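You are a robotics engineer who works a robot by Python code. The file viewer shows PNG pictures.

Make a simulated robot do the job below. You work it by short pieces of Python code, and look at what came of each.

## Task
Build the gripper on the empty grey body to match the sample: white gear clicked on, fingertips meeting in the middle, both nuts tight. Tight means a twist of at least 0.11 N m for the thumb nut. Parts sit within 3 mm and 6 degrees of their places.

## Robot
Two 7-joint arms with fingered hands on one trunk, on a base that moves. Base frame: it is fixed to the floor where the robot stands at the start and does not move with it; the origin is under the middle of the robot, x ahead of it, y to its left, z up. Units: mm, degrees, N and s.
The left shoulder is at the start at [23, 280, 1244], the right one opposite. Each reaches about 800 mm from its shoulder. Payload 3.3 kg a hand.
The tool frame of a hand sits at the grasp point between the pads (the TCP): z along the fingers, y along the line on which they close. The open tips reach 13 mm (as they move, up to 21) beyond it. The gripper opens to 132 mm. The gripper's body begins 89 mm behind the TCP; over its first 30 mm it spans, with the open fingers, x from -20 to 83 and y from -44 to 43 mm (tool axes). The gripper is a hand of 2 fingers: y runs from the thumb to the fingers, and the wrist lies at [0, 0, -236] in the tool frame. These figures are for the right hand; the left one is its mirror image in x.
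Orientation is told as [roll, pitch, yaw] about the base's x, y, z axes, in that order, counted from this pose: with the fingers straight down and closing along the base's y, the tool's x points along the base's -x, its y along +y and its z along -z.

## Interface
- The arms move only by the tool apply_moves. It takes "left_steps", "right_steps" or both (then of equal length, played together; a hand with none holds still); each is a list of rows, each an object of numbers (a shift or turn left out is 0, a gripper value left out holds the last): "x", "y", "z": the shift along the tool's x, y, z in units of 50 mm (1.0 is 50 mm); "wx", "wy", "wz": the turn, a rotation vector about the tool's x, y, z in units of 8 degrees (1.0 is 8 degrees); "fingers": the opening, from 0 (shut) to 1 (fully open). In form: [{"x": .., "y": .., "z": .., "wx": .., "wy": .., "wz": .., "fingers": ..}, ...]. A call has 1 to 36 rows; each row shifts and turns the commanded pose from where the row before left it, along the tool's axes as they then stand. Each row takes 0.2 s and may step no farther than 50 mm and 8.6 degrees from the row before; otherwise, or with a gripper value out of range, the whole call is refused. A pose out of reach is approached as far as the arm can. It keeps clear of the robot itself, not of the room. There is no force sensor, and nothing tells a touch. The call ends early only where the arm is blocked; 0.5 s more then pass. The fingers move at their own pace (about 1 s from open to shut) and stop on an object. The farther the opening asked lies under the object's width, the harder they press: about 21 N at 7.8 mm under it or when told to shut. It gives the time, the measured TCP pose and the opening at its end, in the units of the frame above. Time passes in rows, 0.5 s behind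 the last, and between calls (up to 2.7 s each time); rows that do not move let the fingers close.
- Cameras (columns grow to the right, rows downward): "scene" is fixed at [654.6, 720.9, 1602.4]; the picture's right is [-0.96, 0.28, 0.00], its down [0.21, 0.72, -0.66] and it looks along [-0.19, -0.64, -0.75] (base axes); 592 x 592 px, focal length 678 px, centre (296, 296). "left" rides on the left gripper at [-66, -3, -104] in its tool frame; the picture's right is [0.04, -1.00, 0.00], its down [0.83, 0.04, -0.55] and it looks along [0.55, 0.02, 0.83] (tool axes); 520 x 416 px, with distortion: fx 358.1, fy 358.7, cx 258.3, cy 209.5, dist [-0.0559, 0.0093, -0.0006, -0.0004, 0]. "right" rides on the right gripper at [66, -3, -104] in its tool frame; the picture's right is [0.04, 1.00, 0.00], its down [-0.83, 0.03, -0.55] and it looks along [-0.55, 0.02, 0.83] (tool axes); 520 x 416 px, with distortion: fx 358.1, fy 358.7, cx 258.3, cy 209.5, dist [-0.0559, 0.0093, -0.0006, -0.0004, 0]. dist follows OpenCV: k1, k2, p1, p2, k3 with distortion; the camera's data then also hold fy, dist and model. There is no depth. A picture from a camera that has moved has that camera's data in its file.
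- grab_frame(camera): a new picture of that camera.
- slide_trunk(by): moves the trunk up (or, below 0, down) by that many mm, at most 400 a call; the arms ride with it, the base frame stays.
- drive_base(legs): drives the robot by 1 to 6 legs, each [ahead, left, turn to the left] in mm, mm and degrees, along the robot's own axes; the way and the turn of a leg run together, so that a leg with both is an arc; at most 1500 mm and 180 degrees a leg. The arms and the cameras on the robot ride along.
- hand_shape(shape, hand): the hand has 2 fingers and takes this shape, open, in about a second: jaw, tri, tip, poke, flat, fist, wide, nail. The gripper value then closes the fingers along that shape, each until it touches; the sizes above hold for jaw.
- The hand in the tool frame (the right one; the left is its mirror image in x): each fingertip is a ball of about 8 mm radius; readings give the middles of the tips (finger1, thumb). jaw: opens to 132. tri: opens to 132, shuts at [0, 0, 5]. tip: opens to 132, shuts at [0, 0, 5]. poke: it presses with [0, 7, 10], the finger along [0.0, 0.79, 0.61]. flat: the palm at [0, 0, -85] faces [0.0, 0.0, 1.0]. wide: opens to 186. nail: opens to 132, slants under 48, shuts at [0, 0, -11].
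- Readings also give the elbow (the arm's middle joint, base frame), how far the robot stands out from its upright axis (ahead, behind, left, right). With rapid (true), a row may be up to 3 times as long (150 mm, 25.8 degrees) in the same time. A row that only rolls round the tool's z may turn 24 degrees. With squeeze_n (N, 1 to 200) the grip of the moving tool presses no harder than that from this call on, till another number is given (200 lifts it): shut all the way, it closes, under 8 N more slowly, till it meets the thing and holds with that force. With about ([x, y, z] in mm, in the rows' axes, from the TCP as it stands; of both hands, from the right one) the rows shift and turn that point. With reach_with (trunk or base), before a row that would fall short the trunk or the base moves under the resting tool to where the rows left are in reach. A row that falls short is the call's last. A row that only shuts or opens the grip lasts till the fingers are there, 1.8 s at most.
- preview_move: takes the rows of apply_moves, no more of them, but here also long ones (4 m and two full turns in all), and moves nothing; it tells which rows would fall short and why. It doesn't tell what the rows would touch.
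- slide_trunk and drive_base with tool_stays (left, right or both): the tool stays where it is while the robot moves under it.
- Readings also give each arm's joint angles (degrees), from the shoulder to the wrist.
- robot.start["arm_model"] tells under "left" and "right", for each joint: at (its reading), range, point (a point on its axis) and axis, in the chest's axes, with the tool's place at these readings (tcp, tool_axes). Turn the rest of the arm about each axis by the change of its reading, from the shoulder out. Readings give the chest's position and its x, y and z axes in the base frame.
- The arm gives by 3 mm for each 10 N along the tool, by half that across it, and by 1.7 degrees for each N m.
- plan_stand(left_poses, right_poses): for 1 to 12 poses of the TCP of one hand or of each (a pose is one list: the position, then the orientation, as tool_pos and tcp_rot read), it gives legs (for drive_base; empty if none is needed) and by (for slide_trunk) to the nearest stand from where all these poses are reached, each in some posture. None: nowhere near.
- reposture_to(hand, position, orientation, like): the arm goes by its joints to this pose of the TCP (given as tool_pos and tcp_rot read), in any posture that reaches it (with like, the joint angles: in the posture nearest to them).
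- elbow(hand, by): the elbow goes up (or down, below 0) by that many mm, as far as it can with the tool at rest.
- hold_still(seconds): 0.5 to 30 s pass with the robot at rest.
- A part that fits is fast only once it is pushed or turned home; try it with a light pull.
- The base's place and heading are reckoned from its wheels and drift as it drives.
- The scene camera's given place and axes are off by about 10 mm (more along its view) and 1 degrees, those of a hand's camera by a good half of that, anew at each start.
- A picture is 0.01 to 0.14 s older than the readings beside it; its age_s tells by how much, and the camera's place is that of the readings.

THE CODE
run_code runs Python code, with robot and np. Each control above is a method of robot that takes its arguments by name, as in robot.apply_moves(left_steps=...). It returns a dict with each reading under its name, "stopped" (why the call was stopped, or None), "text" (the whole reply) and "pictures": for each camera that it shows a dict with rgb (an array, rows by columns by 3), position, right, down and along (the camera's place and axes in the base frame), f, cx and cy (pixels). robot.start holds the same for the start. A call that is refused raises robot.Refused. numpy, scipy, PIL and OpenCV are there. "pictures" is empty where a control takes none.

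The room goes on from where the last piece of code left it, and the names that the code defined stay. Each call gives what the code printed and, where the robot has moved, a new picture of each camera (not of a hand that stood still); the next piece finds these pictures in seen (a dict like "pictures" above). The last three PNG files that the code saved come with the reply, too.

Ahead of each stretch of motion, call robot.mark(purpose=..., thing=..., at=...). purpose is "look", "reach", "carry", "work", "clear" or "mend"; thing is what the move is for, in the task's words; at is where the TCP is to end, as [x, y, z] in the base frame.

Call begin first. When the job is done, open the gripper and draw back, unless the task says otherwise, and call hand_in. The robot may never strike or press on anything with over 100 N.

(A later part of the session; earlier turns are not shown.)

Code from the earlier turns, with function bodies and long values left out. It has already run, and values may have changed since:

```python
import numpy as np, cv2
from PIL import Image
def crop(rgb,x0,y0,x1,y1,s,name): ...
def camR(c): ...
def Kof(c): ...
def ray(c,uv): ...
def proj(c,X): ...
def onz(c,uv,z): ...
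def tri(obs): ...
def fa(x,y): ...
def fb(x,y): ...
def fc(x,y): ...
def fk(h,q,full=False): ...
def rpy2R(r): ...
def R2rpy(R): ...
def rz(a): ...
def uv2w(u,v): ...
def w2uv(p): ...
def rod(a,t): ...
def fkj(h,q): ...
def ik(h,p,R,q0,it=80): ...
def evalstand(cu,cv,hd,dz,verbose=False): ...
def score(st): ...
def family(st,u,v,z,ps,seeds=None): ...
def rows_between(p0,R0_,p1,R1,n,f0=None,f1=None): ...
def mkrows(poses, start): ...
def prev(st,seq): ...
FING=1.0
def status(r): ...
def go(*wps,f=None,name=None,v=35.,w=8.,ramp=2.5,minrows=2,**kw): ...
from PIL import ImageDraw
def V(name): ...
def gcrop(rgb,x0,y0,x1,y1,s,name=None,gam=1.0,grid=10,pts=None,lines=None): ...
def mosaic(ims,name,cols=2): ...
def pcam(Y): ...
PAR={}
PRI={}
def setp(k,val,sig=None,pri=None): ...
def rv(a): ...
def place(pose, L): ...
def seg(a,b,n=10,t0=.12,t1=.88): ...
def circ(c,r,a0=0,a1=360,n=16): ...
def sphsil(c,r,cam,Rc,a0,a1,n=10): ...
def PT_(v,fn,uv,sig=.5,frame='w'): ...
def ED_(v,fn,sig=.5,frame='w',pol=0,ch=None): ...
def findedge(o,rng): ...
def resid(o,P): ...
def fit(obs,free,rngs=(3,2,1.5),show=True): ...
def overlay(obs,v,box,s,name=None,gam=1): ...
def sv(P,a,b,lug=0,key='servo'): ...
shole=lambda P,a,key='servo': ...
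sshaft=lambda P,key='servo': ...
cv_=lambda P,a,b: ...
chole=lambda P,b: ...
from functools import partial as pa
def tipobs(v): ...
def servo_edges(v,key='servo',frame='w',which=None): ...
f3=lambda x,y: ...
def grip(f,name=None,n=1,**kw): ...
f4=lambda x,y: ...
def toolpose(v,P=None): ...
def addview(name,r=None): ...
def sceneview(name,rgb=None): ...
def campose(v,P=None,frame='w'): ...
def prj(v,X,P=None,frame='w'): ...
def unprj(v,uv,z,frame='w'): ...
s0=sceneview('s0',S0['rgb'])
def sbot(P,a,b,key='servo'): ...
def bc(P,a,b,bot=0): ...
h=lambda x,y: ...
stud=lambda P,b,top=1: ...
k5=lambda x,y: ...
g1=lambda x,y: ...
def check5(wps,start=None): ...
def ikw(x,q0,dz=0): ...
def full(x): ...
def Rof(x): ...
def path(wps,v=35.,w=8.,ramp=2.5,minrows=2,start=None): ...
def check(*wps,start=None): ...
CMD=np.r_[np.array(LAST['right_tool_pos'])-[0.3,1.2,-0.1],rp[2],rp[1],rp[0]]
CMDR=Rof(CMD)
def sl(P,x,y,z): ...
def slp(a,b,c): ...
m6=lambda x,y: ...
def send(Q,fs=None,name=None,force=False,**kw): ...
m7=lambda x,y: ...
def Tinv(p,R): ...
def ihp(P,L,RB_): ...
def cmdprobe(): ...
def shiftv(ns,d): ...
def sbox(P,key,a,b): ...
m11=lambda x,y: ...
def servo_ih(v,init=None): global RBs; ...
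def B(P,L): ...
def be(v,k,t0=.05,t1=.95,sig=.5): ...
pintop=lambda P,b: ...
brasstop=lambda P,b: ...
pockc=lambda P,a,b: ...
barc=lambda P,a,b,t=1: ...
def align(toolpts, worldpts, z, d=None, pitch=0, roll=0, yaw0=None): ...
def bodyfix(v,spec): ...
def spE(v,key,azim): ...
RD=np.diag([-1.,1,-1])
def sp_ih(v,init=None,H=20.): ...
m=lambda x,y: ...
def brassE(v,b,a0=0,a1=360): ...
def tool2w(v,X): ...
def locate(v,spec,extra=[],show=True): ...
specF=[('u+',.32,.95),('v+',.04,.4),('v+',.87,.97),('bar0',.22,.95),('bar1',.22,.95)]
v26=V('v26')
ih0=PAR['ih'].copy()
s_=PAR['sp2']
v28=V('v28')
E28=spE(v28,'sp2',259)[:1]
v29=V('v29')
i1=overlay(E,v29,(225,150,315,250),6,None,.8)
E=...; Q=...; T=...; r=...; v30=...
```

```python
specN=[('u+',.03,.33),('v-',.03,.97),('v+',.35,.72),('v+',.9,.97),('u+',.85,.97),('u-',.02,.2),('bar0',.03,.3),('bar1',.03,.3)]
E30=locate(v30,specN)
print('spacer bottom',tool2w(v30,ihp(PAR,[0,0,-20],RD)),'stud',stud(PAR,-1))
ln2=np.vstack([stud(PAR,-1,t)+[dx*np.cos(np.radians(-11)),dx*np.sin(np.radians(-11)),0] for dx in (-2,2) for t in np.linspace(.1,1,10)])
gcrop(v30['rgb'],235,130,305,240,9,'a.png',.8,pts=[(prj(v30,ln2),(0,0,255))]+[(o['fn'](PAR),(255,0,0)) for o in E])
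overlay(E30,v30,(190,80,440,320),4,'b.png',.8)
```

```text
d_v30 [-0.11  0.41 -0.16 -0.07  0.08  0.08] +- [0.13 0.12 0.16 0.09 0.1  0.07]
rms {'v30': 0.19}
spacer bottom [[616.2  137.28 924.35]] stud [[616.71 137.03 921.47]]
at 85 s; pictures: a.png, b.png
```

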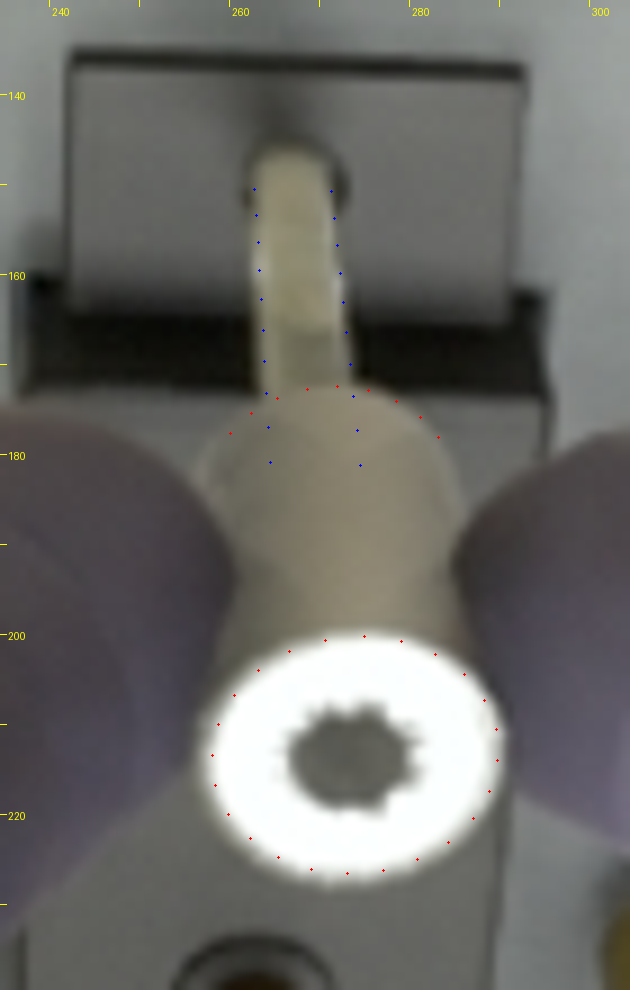

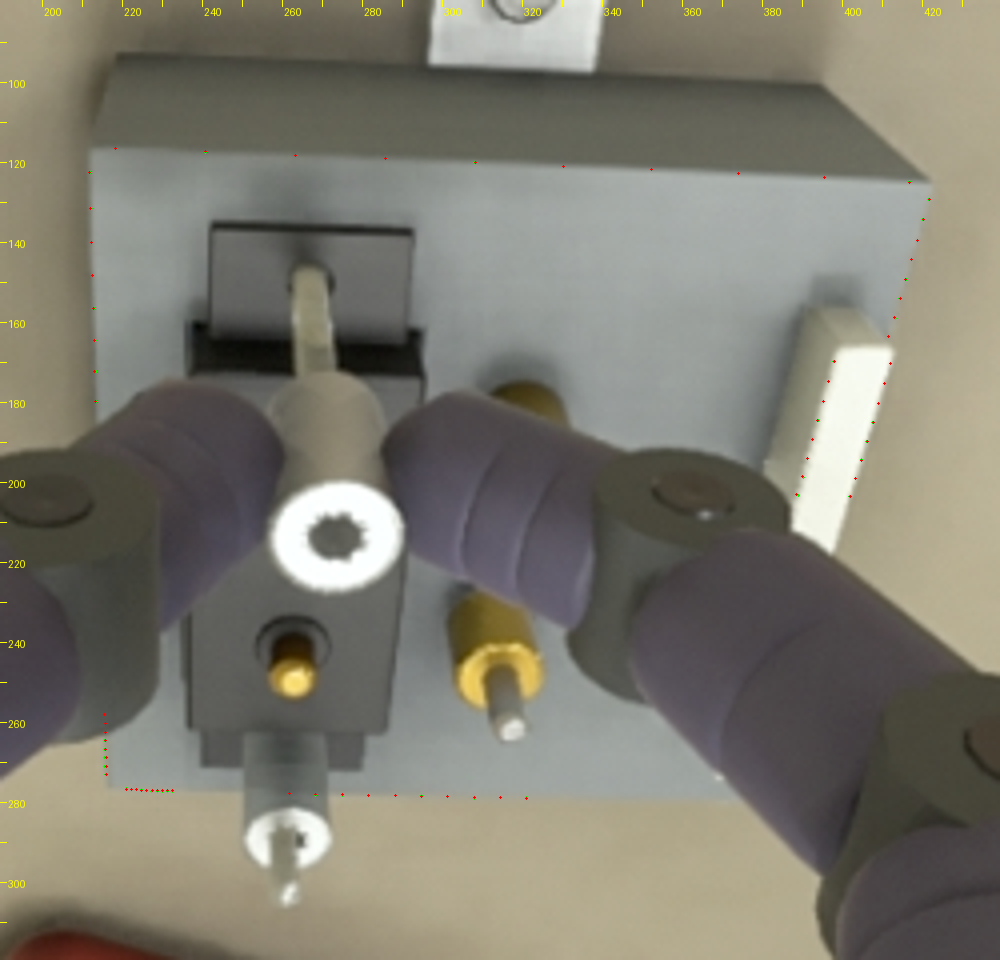

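```python
T=CMD.copy();T[:3]+=[0.65,-0.3,-2]
T2=T.copy();T2[2]-=6
r=go(T,T2,v=2.2,ramp=1,name='v31');v31=V('v31')
E31=locate(v31,specN)
ih0=PAR['ih'].copy();E=sp_ih(v31)
print('spacer bottom',tool2w(v31,ihp(PAR,[0,0,-20],RD)))
if np.abs(PAR['ih'][:3]-ih0[:3]).max()<.7 and abs(PAR['ih'][4]-ih0[4])<3 and PAR['d_v31'][2]<1.3:
    T2[2]=908.2
    r=go(T2,v=6,ramp=1.5,name='v32');v32=V('v32')
    E=sp_ih(v32)
for k,(uv,z) in {'gear':(fa(224,240),857),'teal':(fa(125,431),857),'tealtip':(fa(117,584),857),'or':(fa(868,317),857),'ortip':(fa(893,458),857),'nutA':(fa(815,202),864),'nutB':(fa(651,194),864),'signtop0':(fa(257,37),974),'signtop1':(fa(236,262),974),'signbot':(fa(302,506),850.4),'snut1':(fa(351,173),927),'snut2':(fa(343,305),927),'spin1':(fa(432,236),910.5),'spin2':(fa(431,296),910.5),'corner':((65,221),850.4)}.items():
    X=unprj(s0,uv,z);print(k,X,rz(11)@(X[:2]-PAR['body'][:2]))
```

```text
t 86.1 pos [618.6, 135.3, 933.3] rot [0.0, 0.1, 79.4] cmd [617.94 135.8  933.    79.4    0.     0.  ] err [ 0.66 -0.5   0.3 ] w 10.3 tips [[0.7, 13.4, 4.6], [0.8, -11.1, 4.4]] q [84.4, 60.0, -114.7, 114.0, -63.6, -14.5, -22.3] chest [295.4, 478.5, 1361.0]
d_v31 [-0.07  0.38  0.08 -0.07  0.03  0.13] +- [0.12 0.11 0.15 0.09 0.1  0.07]
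rms {'v31': 0.25}
ih [-0.68  1.14 -3.58  0.32  1.28 -0.  ] +- [0.18 0.06 0.28 0.49 0.42 0.01]
rms {'v31': 0.5}
bottom centre [[-0.23  1.03 16.41]]
spacer bottom [[616.89 136.57 916.67]]
t 87.8 pos [618.5, 135.9, 909.0] rot [0.0, 0.1, 79.4] cmd [617.94 135.8  908.2   79.4    0.     0.  ] err [0.56 0.1  0.8 ] w 10.3 tips [[-0.1, 12.1, 4.0], [0.8, -11.1, 4.4]] q [80.3, 58.4, -115.3, 110.2, -59.5, -16.2, -24.8] chest [295.3, 478.5, 1361.0]
ih [-0.53  1.01 -3.44  0.51  0.42  0.  ] +- [0.18 0.06 0.27 0.46 0.39 0.01]
rms {'v32': 0.38}
bottom centre [[-0.38  0.83 16.56]]
gear [ 715.04 -121.61  857.  ] [ 145.9  -270.19]
teal [762.98 -26.71 857.  ] [ 174.86 -167.89]
tealtip [772.62  48.55 857.  ] [169.95 -92.16]
or [478.18  -3.83 857.  ] [-109.08 -199.76]
ortip [488.97  70.63 857.  ] [-112.7  -124.61]
nutA [482.94 -66.51 864.  ] [ -92.45 -260.38]
nutB [545.34 -90.49 864.  ] [ -26.62 -272.02]
signtop0 [681.94 -94.58 974.  ] [ 108.25 -249.97]
signtop1 [703.32  23.07 974.  ] [ 106.79 -130.4 ]
signbot [704.24  24.33 850.4 ] [ 107.45 -128.99]
snut1 [659.82 -65.16 927.  ] [  80.92 -225.31]
snut2 [672.7    4.18 927.  ] [  80.34 -154.79]
spin1 [635.87 -40.42 910.5 ] [  52.69 -205.6 ]
spin2 [641.45  -8.68 910.5 ] [  52.12 -173.37]
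corner [ 793.08 -173.93  850.4 ] [ 232.49 -306.65]
at 88 s; pictures: scene, right
```

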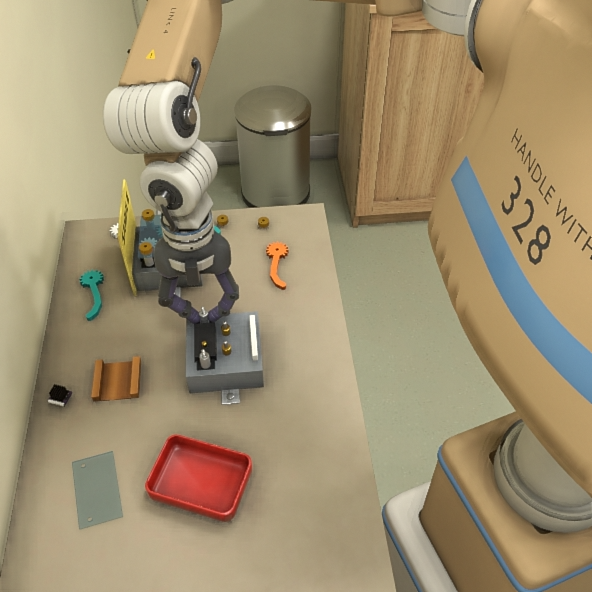

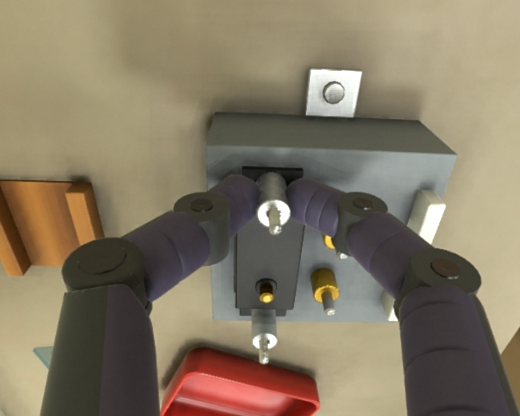

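```python
O=PAR['body'][:2].copy();TH=-11.0
def W(u,v,z,ps): return np.r_[uv2w(u,v),z,ps+TH]
r=grip(0.2,quiet=True)
gw=W(146,-270,860,128)
robot.mark(purpose='reach',thing='white gear',at=[float(x) for x in gw[:3]])
r=go((617.9,135.8,934,79.4),W(2,-80,958,90.4),W(5,-200,965,92),v=30,ramp=3,f=0.6)
r=robot.hand_shape(shape='nail',hand='right');LAST=r;FING=1.0;status(r)
v33=addview('v33',r)
gcrop(v33['rgb'],60,20,360,240,3.5,'a.png',.8)
```

```text
t 91.2 pos [591.9, -25.9, 965.7] rot [-0.1, -0.1, 80.9] cmd [590.12 -25.83 965.    81.     0.     0.  ] err [ 1.78 -0.07  0.7 ] w 77.7 tips [[-0.7, 46.8, 5.0], [0.2, -48.0, 4.3]] q [90.9, 86.9, -113.5, 104.1, -67.6, -5.4, -58.8] chest [295.0, 477.8, 1360.6]
t 92.1 pos [591.2, -26.7, 965.2] rot [-0.1, -0.1, 80.9] cmd [590.12 -25.83 965.    81.     0.     0.  ] err [ 1.08 -0.87  0.2 ] w 127.5 tips [[-0.2, 74.5, 5.2], [0.3, -74.0, 5.2]] q [91.0, 86.9, -113.4, 104.0, -67.7, -5.4, -58.9] chest [295.0, 477.8, 1360.6]
at 92 s; pictures: scene, right, a.png
```

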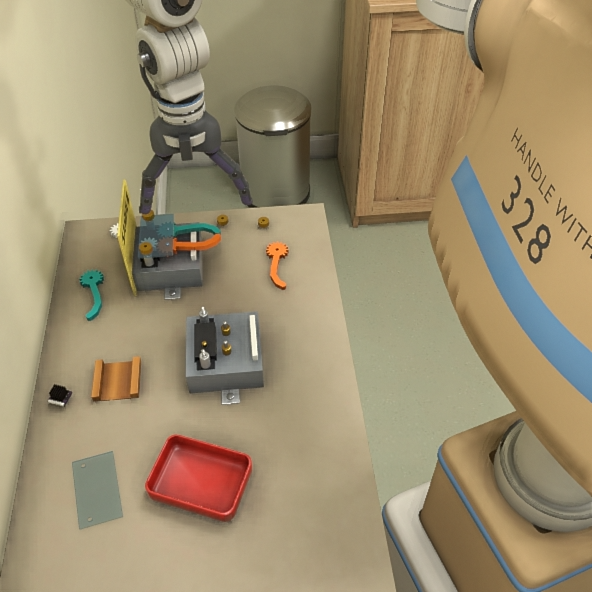

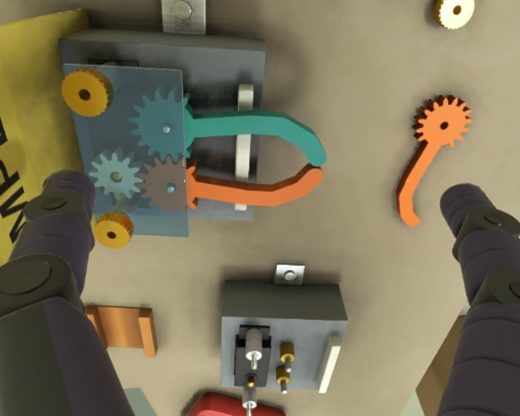

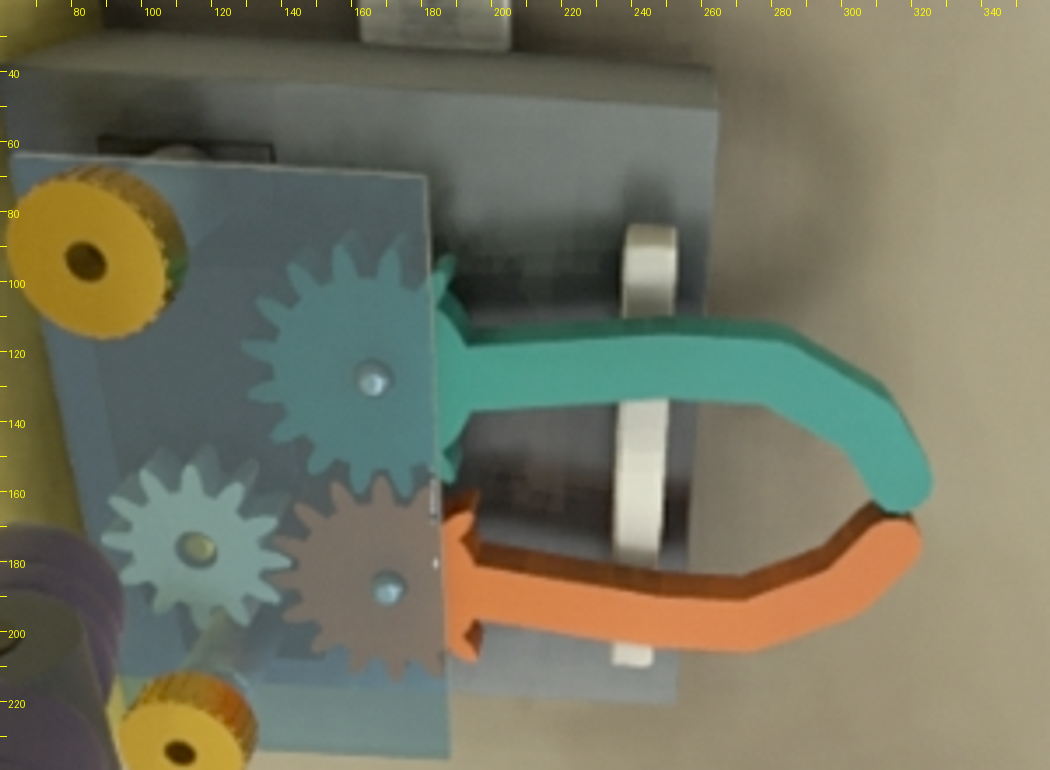

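```python
def rect(v,org,yaw,z,x0,x1,y0,y1,s=10,frame='w',gam=.8,grid=10,R3=None):
    xs=x0+(np.arange(int((x1-x0)*s))+.5)/s;ys=y1-(np.arange(int((y1-y0)*s))+.5)/s
    X,Y=np.meshgrid(xs,ys);L=np.c_[X.ravel(),Y.ravel(),0*X.ravel()]
    Wp=place(np.r_[org[:2],z,yaw],L) if R3 is None else L@R3.T+org
    U=prj(v,Wp,None,frame).astype(np.float32)
    im=cv2.remap(v['rgb'].astype(np.uint8),U[:,0].reshape(X.shape),U[:,1].reshape(X.shape),cv2.INTER_CUBIC)
    im=Image.fromarray(((im/255.)**gam*255).astype(np.uint8));im.info['r']=(x0,y1,s)
    if grid:
        d=ImageDraw.Draw(im)
        for x in range(int(np.ceil(x0/grid))*grid,int(x1)+1,grid):
            for y in range(int(np.ceil(y0/grid))*grid,int(y1)+1,grid):
                px,py=(x-x0)*s,(y1-y)*s;d.line([(px-2,py),(px+2,py)],fill=(255,255,0));d.line([(px,py-2),(px,py+2)],fill=(255,255,0))
            d.text(((x-x0)*s+2,2),str(x),fill=(255,255,0))
        for y in range(int(np.ceil(y0/grid))*grid,int(y1)+1,grid): d.text((2,(y1-y)*s-10),str(y),fill=(255,255,0))
    return im
def rdraw(im,P2,col=(255,0,0),closed=False):
    x0,y1,s=im.info['r'];d=ImageDraw.Draw(im);pp=[((p[0]-x0)*s,(y1-p[1])*s) for p in P2]
    d.line(pp+(pp[:1] if closed else []),fill=col)
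setp('sbody',np.r_[uv2w(80,-190),888.6,-11],[5,5,.3,.3])
def SB(P,L): return place(P['sbody'],L)
m=lambda x,y:(60+x/3.5-.5,20+y/3.5-.5)
setp('snh',[38],3)
OS=[PT_(v33,lambda P:SB(P,[P['bdim'][0],-P['bdim'][2],0]),m(719,110),.7),PT_(v33,lambda P:SB(P,[P['bdim'][0],P['bdim'][2],0]),m(676,704),.7),
 PT_(v33,lambda P:SB(P,[P['pin'][0],-P['pin'][1],P['pin'][3]]),m(373,383)),PT_(v33,lambda P:SB(P,[P['pin'][0],P['pin'][1],P['pin'][3]]),m(388,591)),
 PT_(v33,lambda P:SB(P,P['shaft']),m(199,548)),PT_(v33,lambda P:SB(P,[0,-35,P['snh'][0]]),m(86,261)),PT_(v33,lambda P:SB(P,[0,35,P['snh'][0]]),m(180,752)),
 PT_(s0,lambda P:SB(P,[0,-35,P['snh'][0]]),fa(351,173),1),PT_(s0,lambda P:SB(P,[0,35,P['snh'][0]]),fa(343,305),1)]
E33=[be(v33,'v-'),be(v33,'u+'),be(v33,'u-',.05,.4)]
PRI['d_v33']=(np.zeros(6),np.array([.6,.6,.6,.12,.12,.12]))
fit(OS+E33,['sbody','snh','d_v33'],(3,2))
print([resid(o,PAR).round(1) for o in OS])
sb_=PAR['sbody']
rect(v33,sb_,sb_[3],sb_[2]+18.5,-112,22,-42,42,8.5).save('a.png')
rect(v33,np.array([478.2,-3.8]),-11,857,-30,30,-25,90,9).save('b.png')
```

```text
sbody [666.02 -29.06 888.78 -10.92] +- [0.33 0.37 0.27 0.16]
snh [38.61] +- [0.43]
d_v33 [ 0.03  0.43 -0.11  0.05 -0.    0.02] +- [0.32 0.38 0.34 0.1  0.11 0.09]
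rms {'v33': 0.46, 's0': 0.37}
[array([ 0., -0.]), array([-0.2,  0.3]), array([-0.5, -0.6]), array([-0.4, -0.1]), array([ 0.7, -1. ]), array([0.4, 0.9]), array([0. , 0.1]), array([0.4, 0.5]), array([0.1, 0.3])]
at 92 s; pictures: a.png, b.png
```

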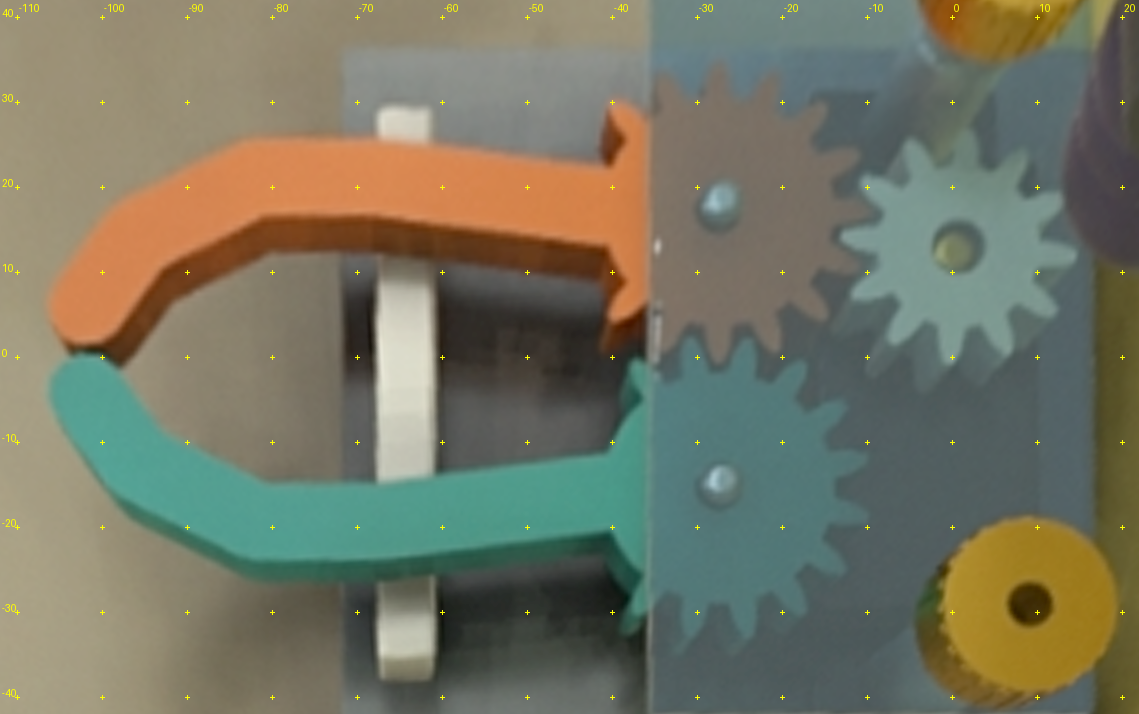

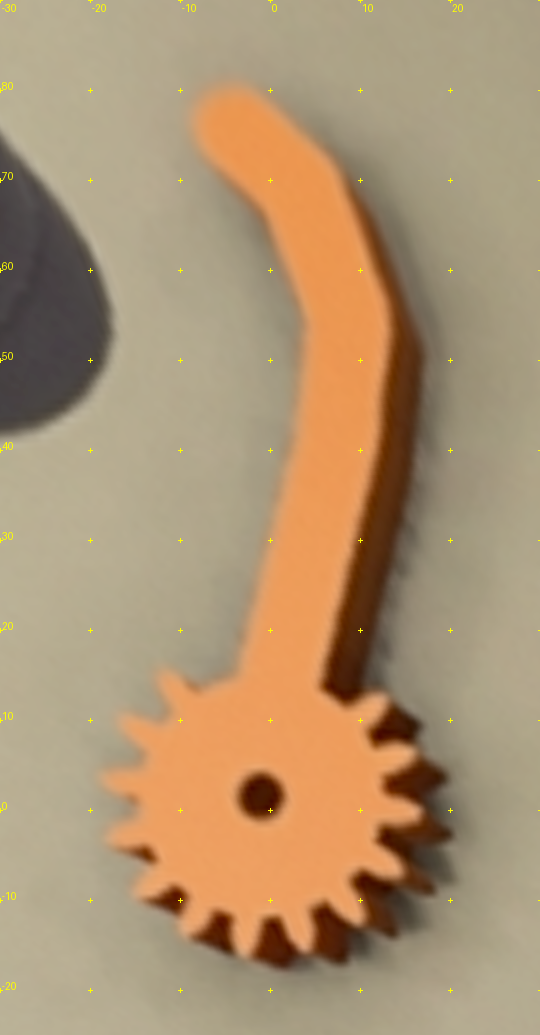

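```python
wp=[W(45,-255,998,105),W(125,-282,1003,124),W(146,-272,965,128),W(146,-270,905,128)]
print(check(*wp,W(146,-270,850,128)))
r=go(*wp,v=28,ramp=3,f=0.29,name='v34');v34=V('v34')
gcrop(v34['rgb'],150,60,390,260,4.5,'a.png',.8)
```

```text
right hand would fall short: row 6 (row 6: joint 3 at its end (1 is at the shoulder); short by 11.0 mm and 0.0 degrees; another posture of the arm reaches the last pose; with reach_with the robot looks for a place from which the rows are in reach)
t 95.7 pos [718.6, -122.4, 905.2] rot [0.0, -0.2, 117.0] cmd [ 715.17 -121.45  905.    117.      0.      0.  ] err [ 3.43 -0.95  0.2 ] w 38.7 tips [[-0.2, 26.7, -10.5], [0.0, -27.9, -11.2]] q [72.3, 46.4, -131.9, 21.2, -48.8, 42.3, -114.8] chest [296.0, 477.5, 1356.9]
at 96 s; pictures: scene, right, a.png
```

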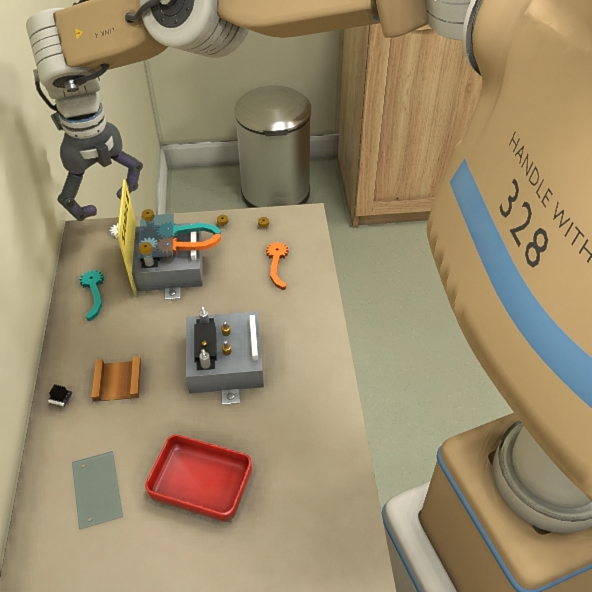

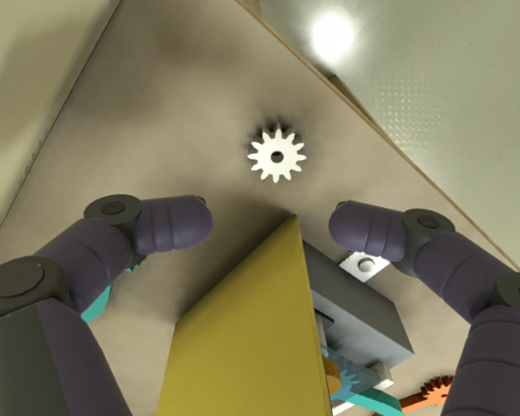

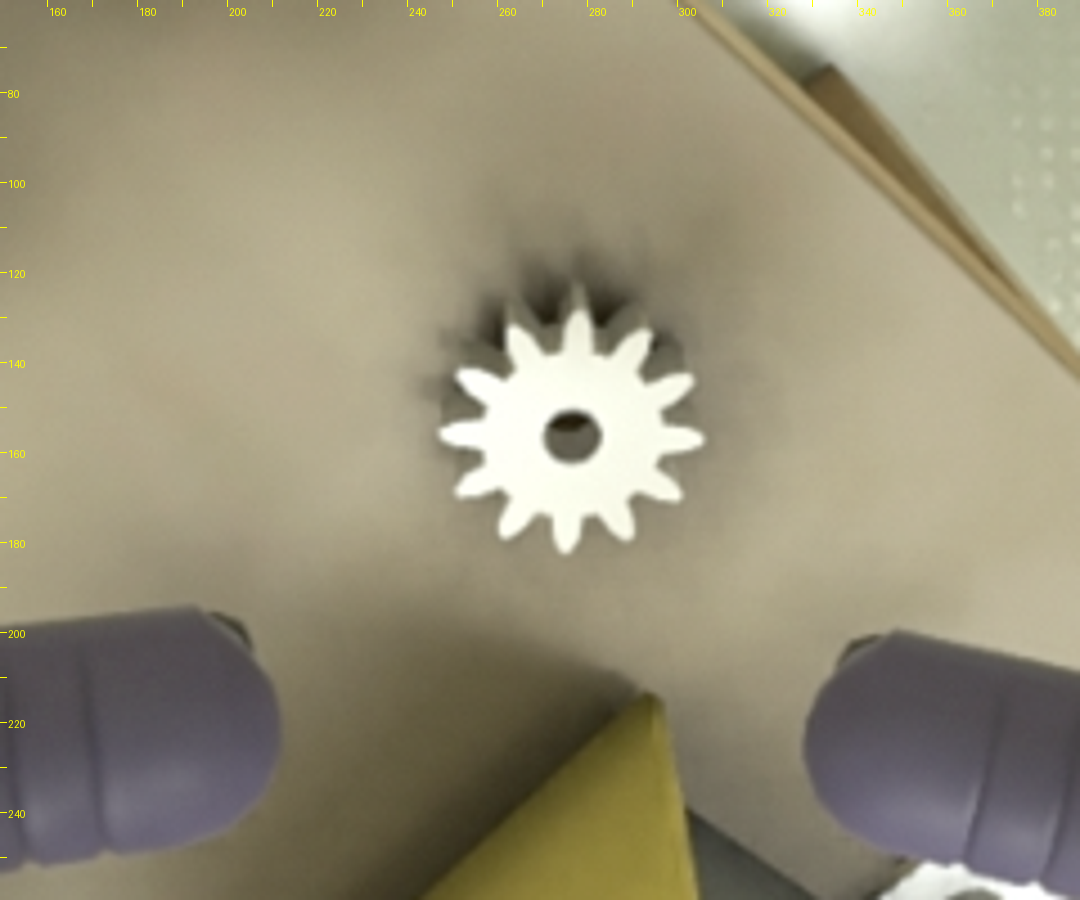

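```python
setp('wt',[9.3,14,1.45,1.2,0.6,3.05],[1,1,1,1,1,1])   # root r, tip r, half widths at root+1, 12, tip-0.5, bore r
def gear_curves(P,n=12,key='wt',skip=(),ph=0):
    r0,r1,w0,w1,w2,rb=P[key];C=[]
    for k in range(n):
        if k in skip: continue
        R=rv([0,0,ph+k*360/n])
        for s in (1,-1): C.append(np.array([[r0+1.0,s*w0,0],[(r0+r1)/2+.3,s*w1,0],[r1-1.0,s*w2,0]])@R.T)
    return C
def multi(v,fn,frame='w',sig=.5,**kw):
    n=len(fn(PAR));return [ED_(v,pa(lambda P,i:fn(P)[i],i=i),sig,frame,**kw) for i in range(n)]
class MC:   # many short curves fitted as one observation
    pass
def findedge_multi(o,rng):
    U=o['fn'](PAR);uv=[];N=[];ok=[]
    for a,b in zip(o['cuts'][:-1],o['cuts'][1:]):
        t=dict(o,fn=lambda P,a=a,b=b:U[a:b]);_fe(t,rng);uv.append(t['uv']);N.append(t['N']);ok.append(t['ok'])
    o['uv']=np.vstack(uv);o['N']=np.vstack(N);o['ok']=np.concatenate(ok)
    if o.get('mask') is not None: o['ok']&=o['mask'](o['v'],U)
if '_fe' not in globals(): _fe=findedge
def findedge(o,rng): return findedge_multi(o,rng) if 'cuts' in o else _fe(o,rng)
def EM_(v,curves,tf,frame='w',sig=.5,mask=None,**kw):
    cuts=np.r_[0,np.cumsum([len(c) for c in curves(PAR)])]
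    o=ED_(v,lambda P:tf(P,np.vstack(curves(P))),sig,frame,**kw);o['cuts']=cuts;o['mask']=mask;return o
wcurves=lambda P:gear_curves(P)+[circ([0,0,0],P['wt'][5],n=14)]
g0=unprj(v34,(276.8,156),858.4);t0=unprj(v34,(306,157.3),858.4);print(g0,np.linalg.norm(t0-g0))
setp('wg',np.r_[g0,np.degrees(np.arctan2(*(t0-g0)[1::-1]))],[5,5,.01,5])
Ew=[EM_(v34,wcurves,lambda P,L:place(P['wg'],L))]
fit(Ew,['wg','wt'],(2,1.5,1.2))
overlay(Ew,v34,(235,110,320,195),10,'a.png')
print('sign foot',w2uv(unprj(v34,(293.5,213.5),850.4)),'other foot',w2uv(unprj(v34,(176,323),850.4)),'gear',w2uv(PAR['wg']),'table back edge',w2uv(unprj(v34,(122,0),850.4)),w2uv(unprj(v34,(2,246),850.4)))
for z in (860,855,850,846): print(z,check((PAR['wg'][0],PAR['wg'][1],z,117)))
for dz in (0,-30,-60,-90):
    print(dz,[(k,int(round(e)),int(q[3]),int(m)) for k,(q,e,m,el) in {k:ikw(full(x),LAST['right_joint angles'],dz) for k,x in {'gear':W(146,-272,847,128),'teal':W(175,-142,847,104),'or':W(-106,-175,847,83),'orP':W(-52,18,897,180),'tealP':W(-52,-18,897,180),'tealPh':W(-52,-18,990,180),'cov':W(134,174,847,101),'nutA':W(-92,-260,950,90)}.items()}.items()])
```

```text
[ 709.77 -121.94  858.4 ] 13.710255142630329
wg [ 709.66 -121.67  858.4  -152.68] +- [0.04 0.04 0.01 0.15]
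wt [ 9.32 14.09  1.53  1.28  0.79  2.99] +- [0.98 0.91 0.16 0.18 0.41 0.07]
rms {'v34': 0.11}
sign foot [ 108.45 -249.45] other foot [ 108.58 -132.55] gear [ 140.63 -271.27] table back edge [ 229.55 -280.52] [ 224.2  -123.84]
860 every row is in reach
855 every row is in reach
850 every row is in reach
846 every row is in reach
0 [('gear', 40, 10, 0), ('teal', 0, 18, 10), ('or', 0, 110, 33), ('orP', 0, 118, 17), ('tealP', 0, 119, 18), ('tealPh', 0, 134, 9), ('cov', 0, 20, 12), ('nutA', 0, 112, 31)]
-30 [('gear', 0, 15, 4), ('teal', 0, 22, 20), ('or', 0, 116, 27), ('orP', 0, 123, 15), ('tealP', 0, 124, 15), ('tealPh', 0, 138, 5), ('cov', 0, 25, 18), ('nutA', 0, 116, 27)]
-60 [('gear', 0, 20, 13), ('teal', 0, 30, 19), ('or', 0, 121, 22), ('orP', 0, 128, 14), ('tealP', 0, 129, 13), ('tealPh', 0, 141, 2), ('cov', 0, 37, 14), ('nutA', 0, 119, 24)]
-90 [('gear', 0, 24, 20), ('teal', 0, 40, 15), ('or', 0, 126, 17), ('orP', 0, 133, 10), ('tealP', 0, 134, 9), ('tealPh', 0, 143, 0), ('cov', 0, 48, 14), ('nutA', 0, 121, 22)]
at 96 s; pictures: scene, a.png
```

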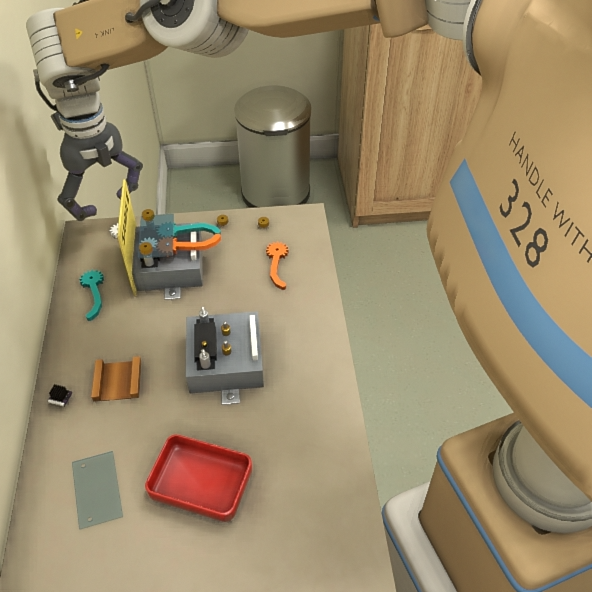

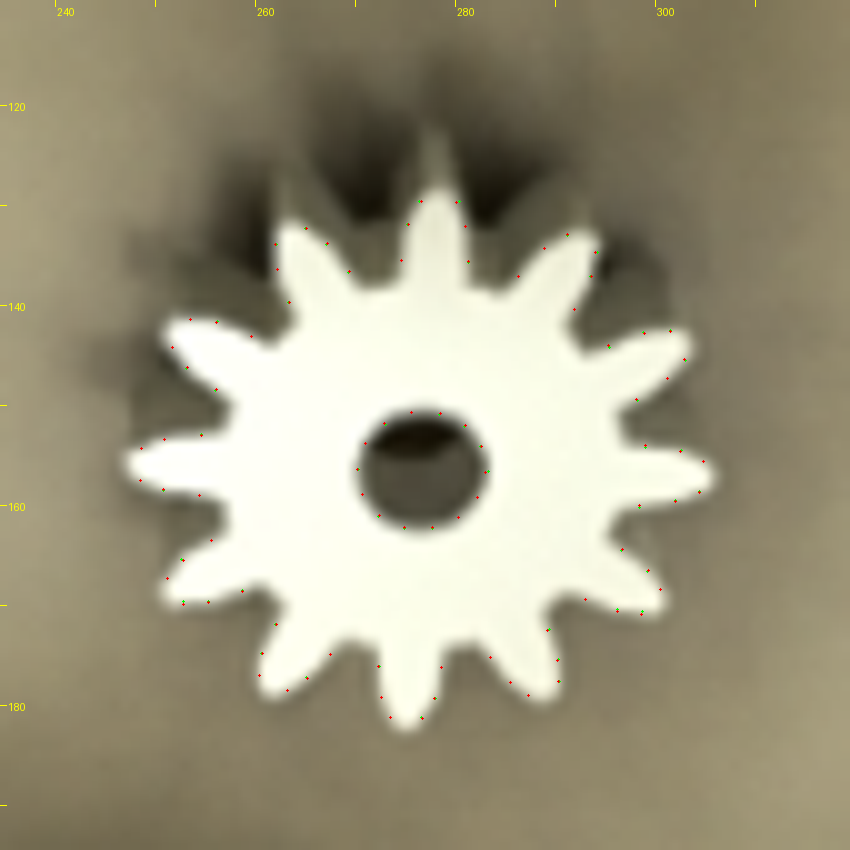

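```python
def resync():
    global CMD
    a_=cmdprobe();t=np.array(LAST['right_fingertips']);ic=(a_-t@CMDR.T).mean(0);print('cmd offset',ic-CMD[:3]);return ic-CMD[:3]
o0=resync()
r=robot.slide_trunk(by=-55,tool_stays='both');LAST=r;status(r)
o1=resync()
CMD[:3]+=(o1-o0) if np.abs(o1-o0).max()>.7 else 0
r=go((710.2,-121.7,862,117.3),v=14,name='v35');v35=V('v35')
wg0=PAR['wg'].copy()
g0=unprj(v35,(270,185),858.4)
gcrop(v35['rgb'],170,110,370,270,5,'a.png',.8,pts=[(prj(v35,place(PAR['wg'],np.vstack(wcurves(PAR)))),(255,0,0))])
```

```text
cmd offset [1.64 0.09 1.05]
t 97.3 pos [717.8, -122.0, 906.3] rot [0.0, -0.2, 117.1] cmd [ 715.17 -121.45  905.    117.      0.      0.  ] err [ 2.63 -0.55  1.3 ] w 38.8 tips [[-0.2, 26.7, -10.5], [0.0, -27.9, -11.2]] q [84.5, 54.2, -122.8, 33.1, -64.0, 28.7, -124.5] chest [296.5, 478.2, 1304.0]
cmd offset [3.04 0.04 0.75]
t 99.1 pos [711.7, -122.1, 863.0] rot [0.0, 0.0, 117.3] cmd [ 710.2 -121.7  862.   117.3    0.     0. ] err [ 1.5 -0.4  1. ] w 38.8 tips [[-0.2, 26.7, -10.5], [0.0, -27.9, -11.2]] q [75.8, 51.2, -123.1, 28.4, -56.1, 32.3, -121.4] chest [296.4, 478.1, 1303.9]
at 99 s; pictures: scene, right, a.png
```

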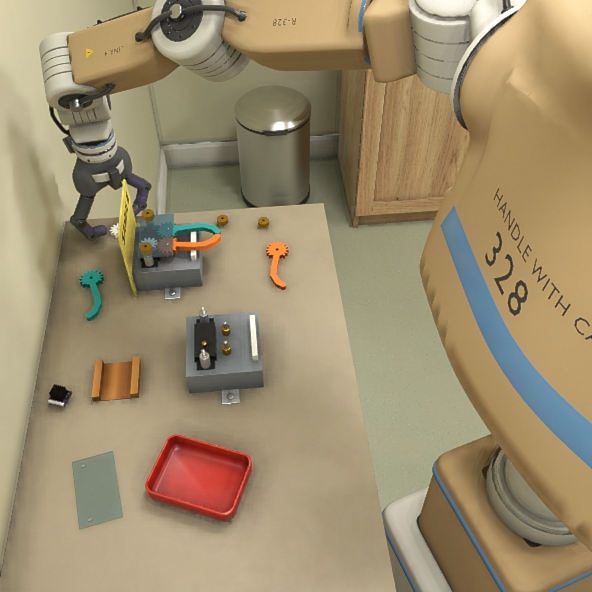

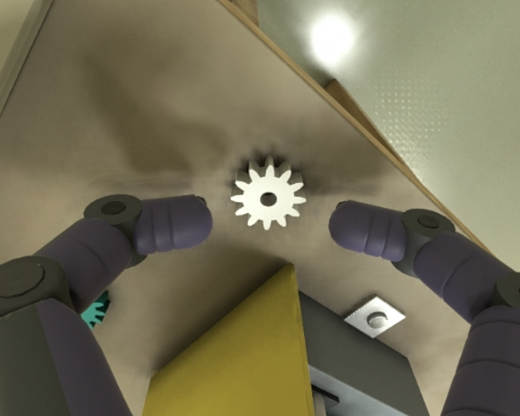

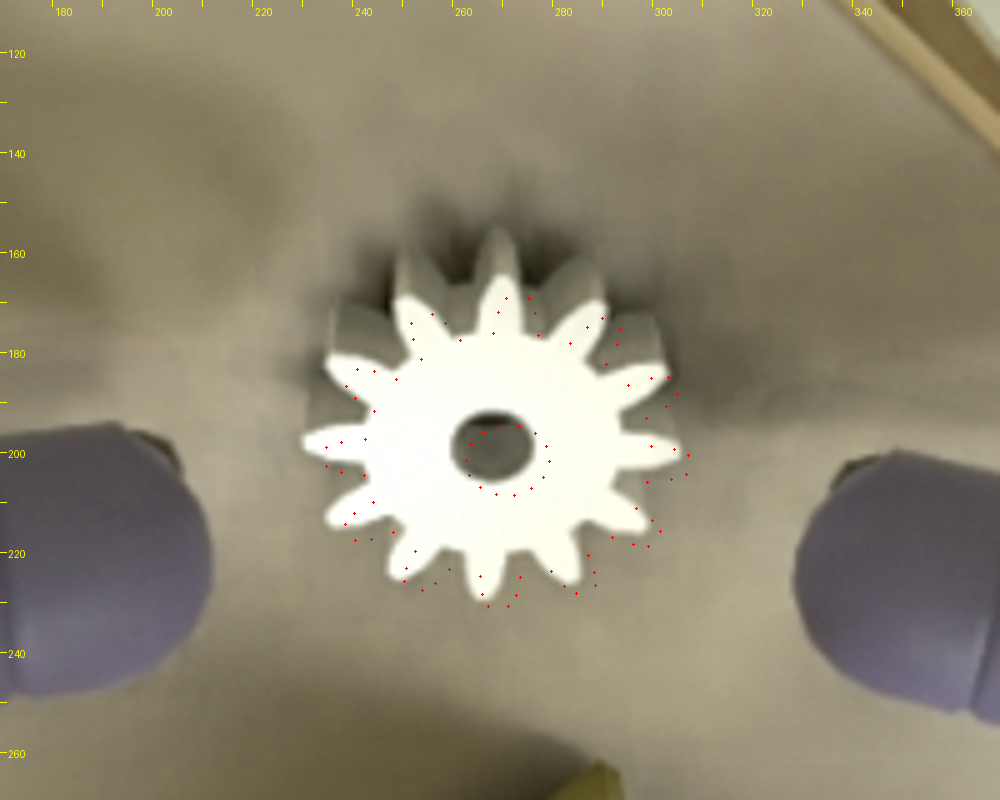

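```python
def wg_ih(v,init=None,sig=None,mask=None,show=True,rngs=(3,2,1.2)):
    if init is not None: setp('ih',init,sig if sig is not None else [9,9,9,5,5,20])
    E=[EM_(v,wcurves,lambda P,L:ihp(P,L,RD),'t',mask=mask)]
    fit(E,['ih'],rngs,show=show);return E
p0=unprj(v35,(268,198.8),3.6,'t');print(p0)
E=wg_ih(v35,[*p0,0,0,0],[9,9,9,.1,.1,20])
ih35=PAR['ih'].copy()
E=wg_ih(v34,[*unprj(v34,(276.8,156),46.6,'t'),0,0,0],[9,9,9,.1,.1,20]);PAR['ih']=ih35
tt=ihp(PAR,[-13.7,0,0],RD)[0]
for th in (6,7,8,9): print(th,prj(v35,[tt,tt+[0,0,th]],None,'t').ravel())
setp('tip0',[0,27,-11]);setp('tip1',[0,-27.5,-11])
def tE(v,k,a0,a1):
    def fn(P):
        c,R=campose(v,P,'t');return sphsil(P[k],P['tipr'][0],c,R,a0,a1,10)
    return ED_(v,fn,.7,'t')
PRI['tip0']=(np.array([0,26.7,-10.8]),np.array([2,.4,.4]));PRI['tip1']=(np.array([0,-27.7,-11]),np.array([2,.4,.4]))
Et=[tE(v35,'tip0',110,215),tE(v35,'tip1',-35,70)]
fit(Et,['tip0','tip1'],(5,3,2))
overlay(Et,v35,(170,160,370,270),5,'a.png',.8)
```

```text
[ 0.92 -0.71  3.6 ]
ih [ 0.49 -0.67  4.2   0.    0.01  0.12] +- [0.33 0.05 0.54 0.1  0.1  0.13]
rms {'v35': 0.12}
ih [-2.3   5.02 46.59 -0.    0.01 -0.33] +- [0.43 0.09 0.92 0.1  0.1  0.15]
rms {'v34': 0.11}
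6 [270.11 164.71 269.44 157.2 ]
7 [270.11 164.71 269.33 156.  ]
8 [270.11 164.71 269.23 154.82]
9 [270.11 164.71 269.12 153.66]
tip0 [  0.6   27.22 -10.9 ] +- [0.33 0.15 0.38]
tip1 [  0.38 -27.8  -11.  ] +- [0.34 0.1  0.39]
rms {'v35': 0.3}
at 99 s; pictures: a.png
```

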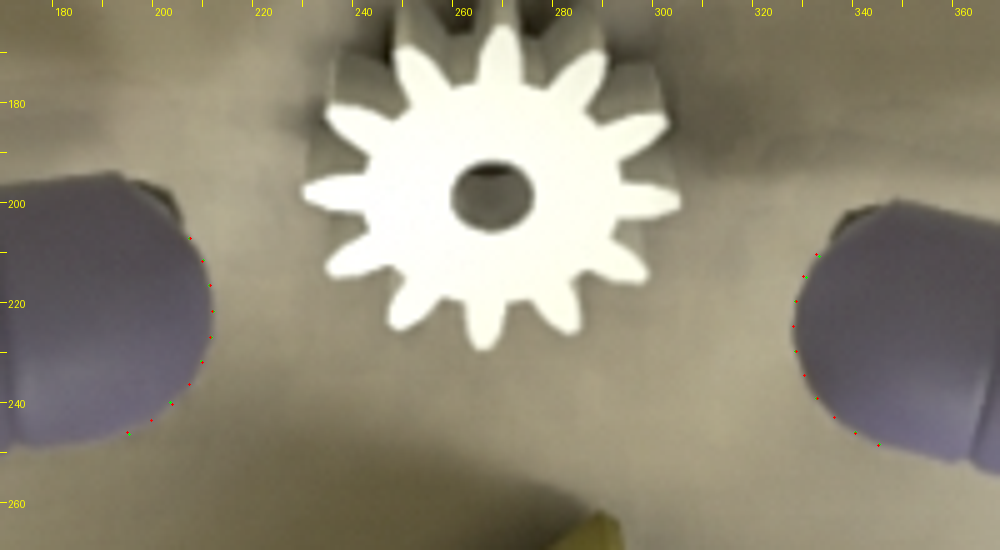

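```python
T=CMD.copy();T[:3]+=CMDR@np.array([0,-0.4,15.3])
Q=path([T],v=6,ramp=1.5)
r=send(np.vstack([Q,Q[-1:]]),None,'v36')
r=grip(0.0,'v37',squeeze_n=5)
robot.mark(purpose='carry',thing='white gear',at=[625.6,183.2,900])
T[2]+=20
r=go(T,v=8,ramp=1,name='v38')
ims=[]
for n in ('v36','v37','v38'):
    v=V(n);E=wg_ih(v,[0.5,0,-10.5,0,0,0],rngs=(4,3,1.5));ims.append(overlay(E,v,(190,165,350,280),3.5,None,.8))
mosaic(ims,'a.png')
```

```text
t 100.1 pos [711.9, -121.2, 847.8] rot [-0.1, -0.1, 117.3] cmd [ 710.56 -121.52  846.7   117.3     0.      0.  ] err [1.34 0.32 1.1 ] w 38.8 tips [[-0.2, 26.7, -10.5], [0.0, -27.9, -11.2]] q [72.4, 48.8, -125.2, 24.7, -52.4, 35.9, -119.1] chest [296.4, 478.2, 1303.9]
t 101.6 pos [712.1, -121.1, 847.9] rot [0.0, 0.0, 117.4] cmd [ 710.56 -121.52  846.7   117.3     0.      0.  ] err [1.54 0.42 1.2 ] w 22.9 tips [[0.1, 18.0, -10.5], [-0.2, -21.5, -12.1]] q [72.4, 48.9, -125.1, 24.7, -52.4, 35.8, -119.1] chest [296.4, 478.3, 1303.9]
t 102.9 pos [711.5, -120.7, 868.4] rot [-0.1, 0.0, 117.4] cmd [ 710.56 -121.52  866.7   117.3     0.      0.  ] err [0.94 0.82 1.7 ] w 22.2 tips [[0.1, 18.0, -10.5], [-0.1, -21.7, -11.0]] q [77.3, 52.6, -121.7, 30.9, -57.6, 30.0, -121.9] chest [296.5, 478.2, 1303.9]
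ih [  1.3   -0.84 -10.83  -0.02   0.24   0.09] +- [0.34 0.04 0.48 0.41 0.41 0.17]
rms {'v36': 0.13}
ih [  3.03  -0.24 -12.87   6.36   8.79   4.06] +- [0.6  0.09 0.85 0.7  0.59 0.34]
rms {'v37': 0.49}
ih [ 0.03 -0.02 -9.1  10.64  7.87  2.62] +- [0.69 0.11 0.99 0.55 0.67 0.26]
rms {'v38': 0.35}
at 103 s; pictures: scene, right, a.png
```

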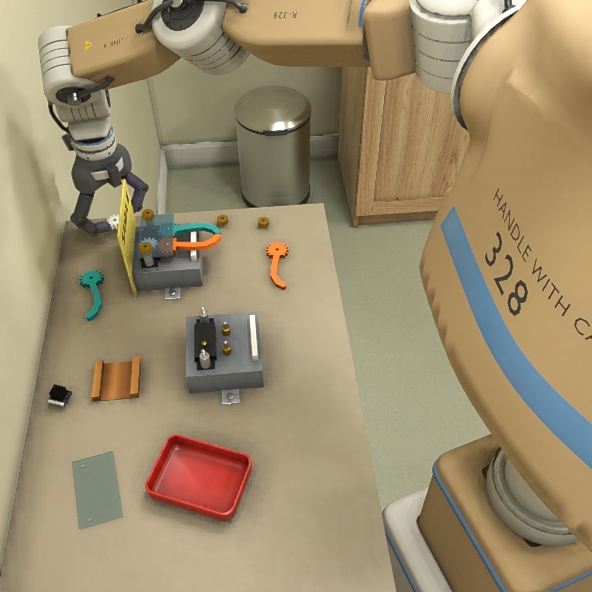

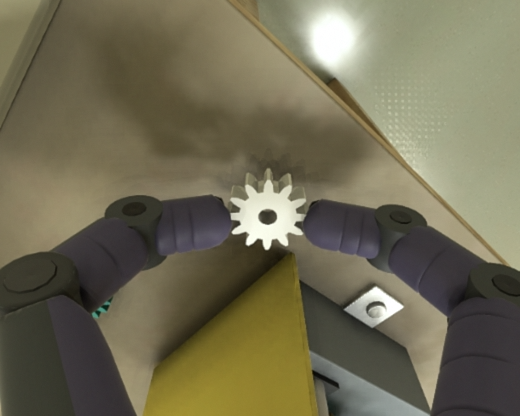

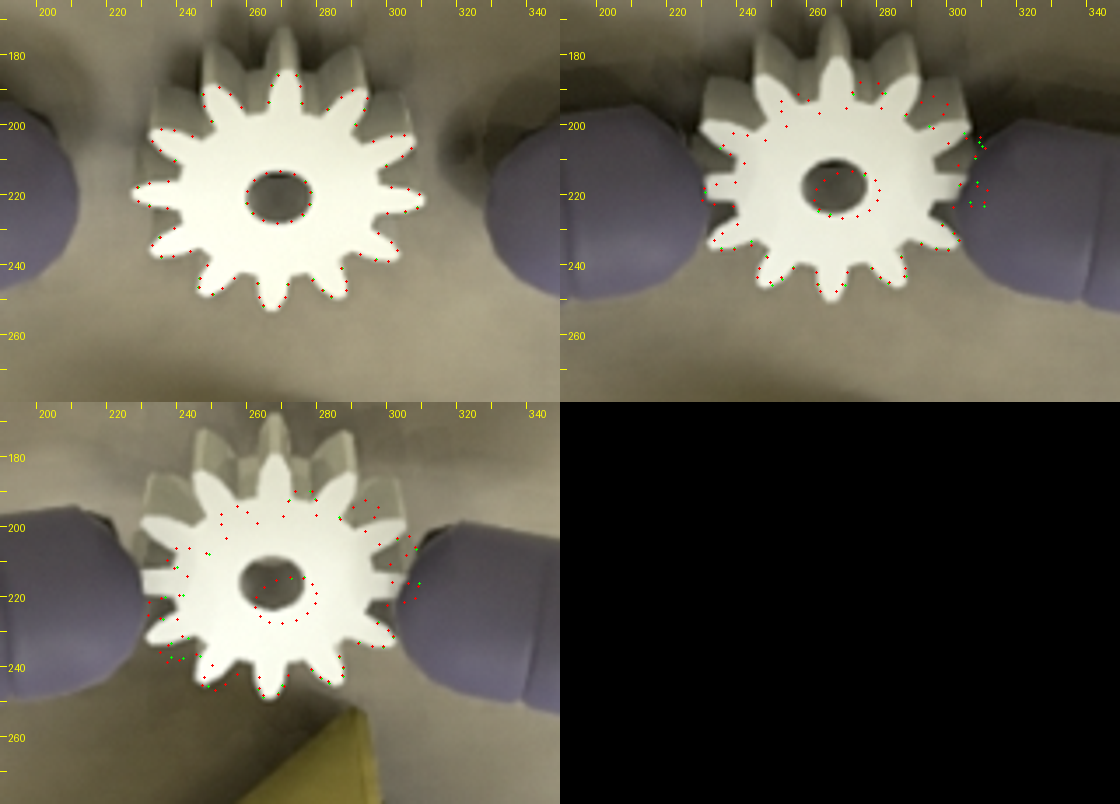

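```python
wcurves2=lambda P:gear_curves(P,skip=(3,9))+[circ([0,0,0],P['wt'][5],n=14)]
def wg_ih(v,uv=None,z=-10.5,rngs=(2,1.5,1.2),show=True,sig=(9,9,9,5,5,20)):
    if uv is not None: setp('ih',[*unprj(v,uv,z,'t'),0,0,0],sig)
    E=[EM_(v,wcurves2,lambda P,L:ihp(P,L,RD),'t',sig=.3)]
    fit(E,['ih'],rngs,show=show);return E
ims=[]
for n,uv in (('v37',(268,217.7)),('v38',(267.3,215.7))):
    v=V(n);E=wg_ih(v,uv);ims.append(overlay(E,v,(205,160,335,265),4.5,None,.8))
g=robot.grab_frame(camera='right');vv=dict(V('v38'),rgb=np.array(g['pictures']['right']['rgb']));vv.pop('_f',None)
E=wg_ih(vv,(267.3,215.7));ims.append(overlay(E,vv,(205,160,335,265),4.5,None,.8))
mosaic(ims,'a.png')
```

```text
ih [  2.66  -1.34 -11.05  -0.02   0.39  -1.65] +- [0.22 0.03 0.31 0.32 0.25 0.11]
rms {'v37': 0.13}
ih [ 2.39 -1.48 -9.85 -1.33 -0.04 -1.57] +- [0.22 0.03 0.32 0.33 0.26 0.11]
rms {'v38': 0.12}
ih [ 2.37 -1.48 -9.82 -1.36 -0.08 -1.59] +- [0.22 0.03 0.32 0.33 0.26 0.11]
rms {'v38': 0.12}
at 103 s; pictures: a.png
```

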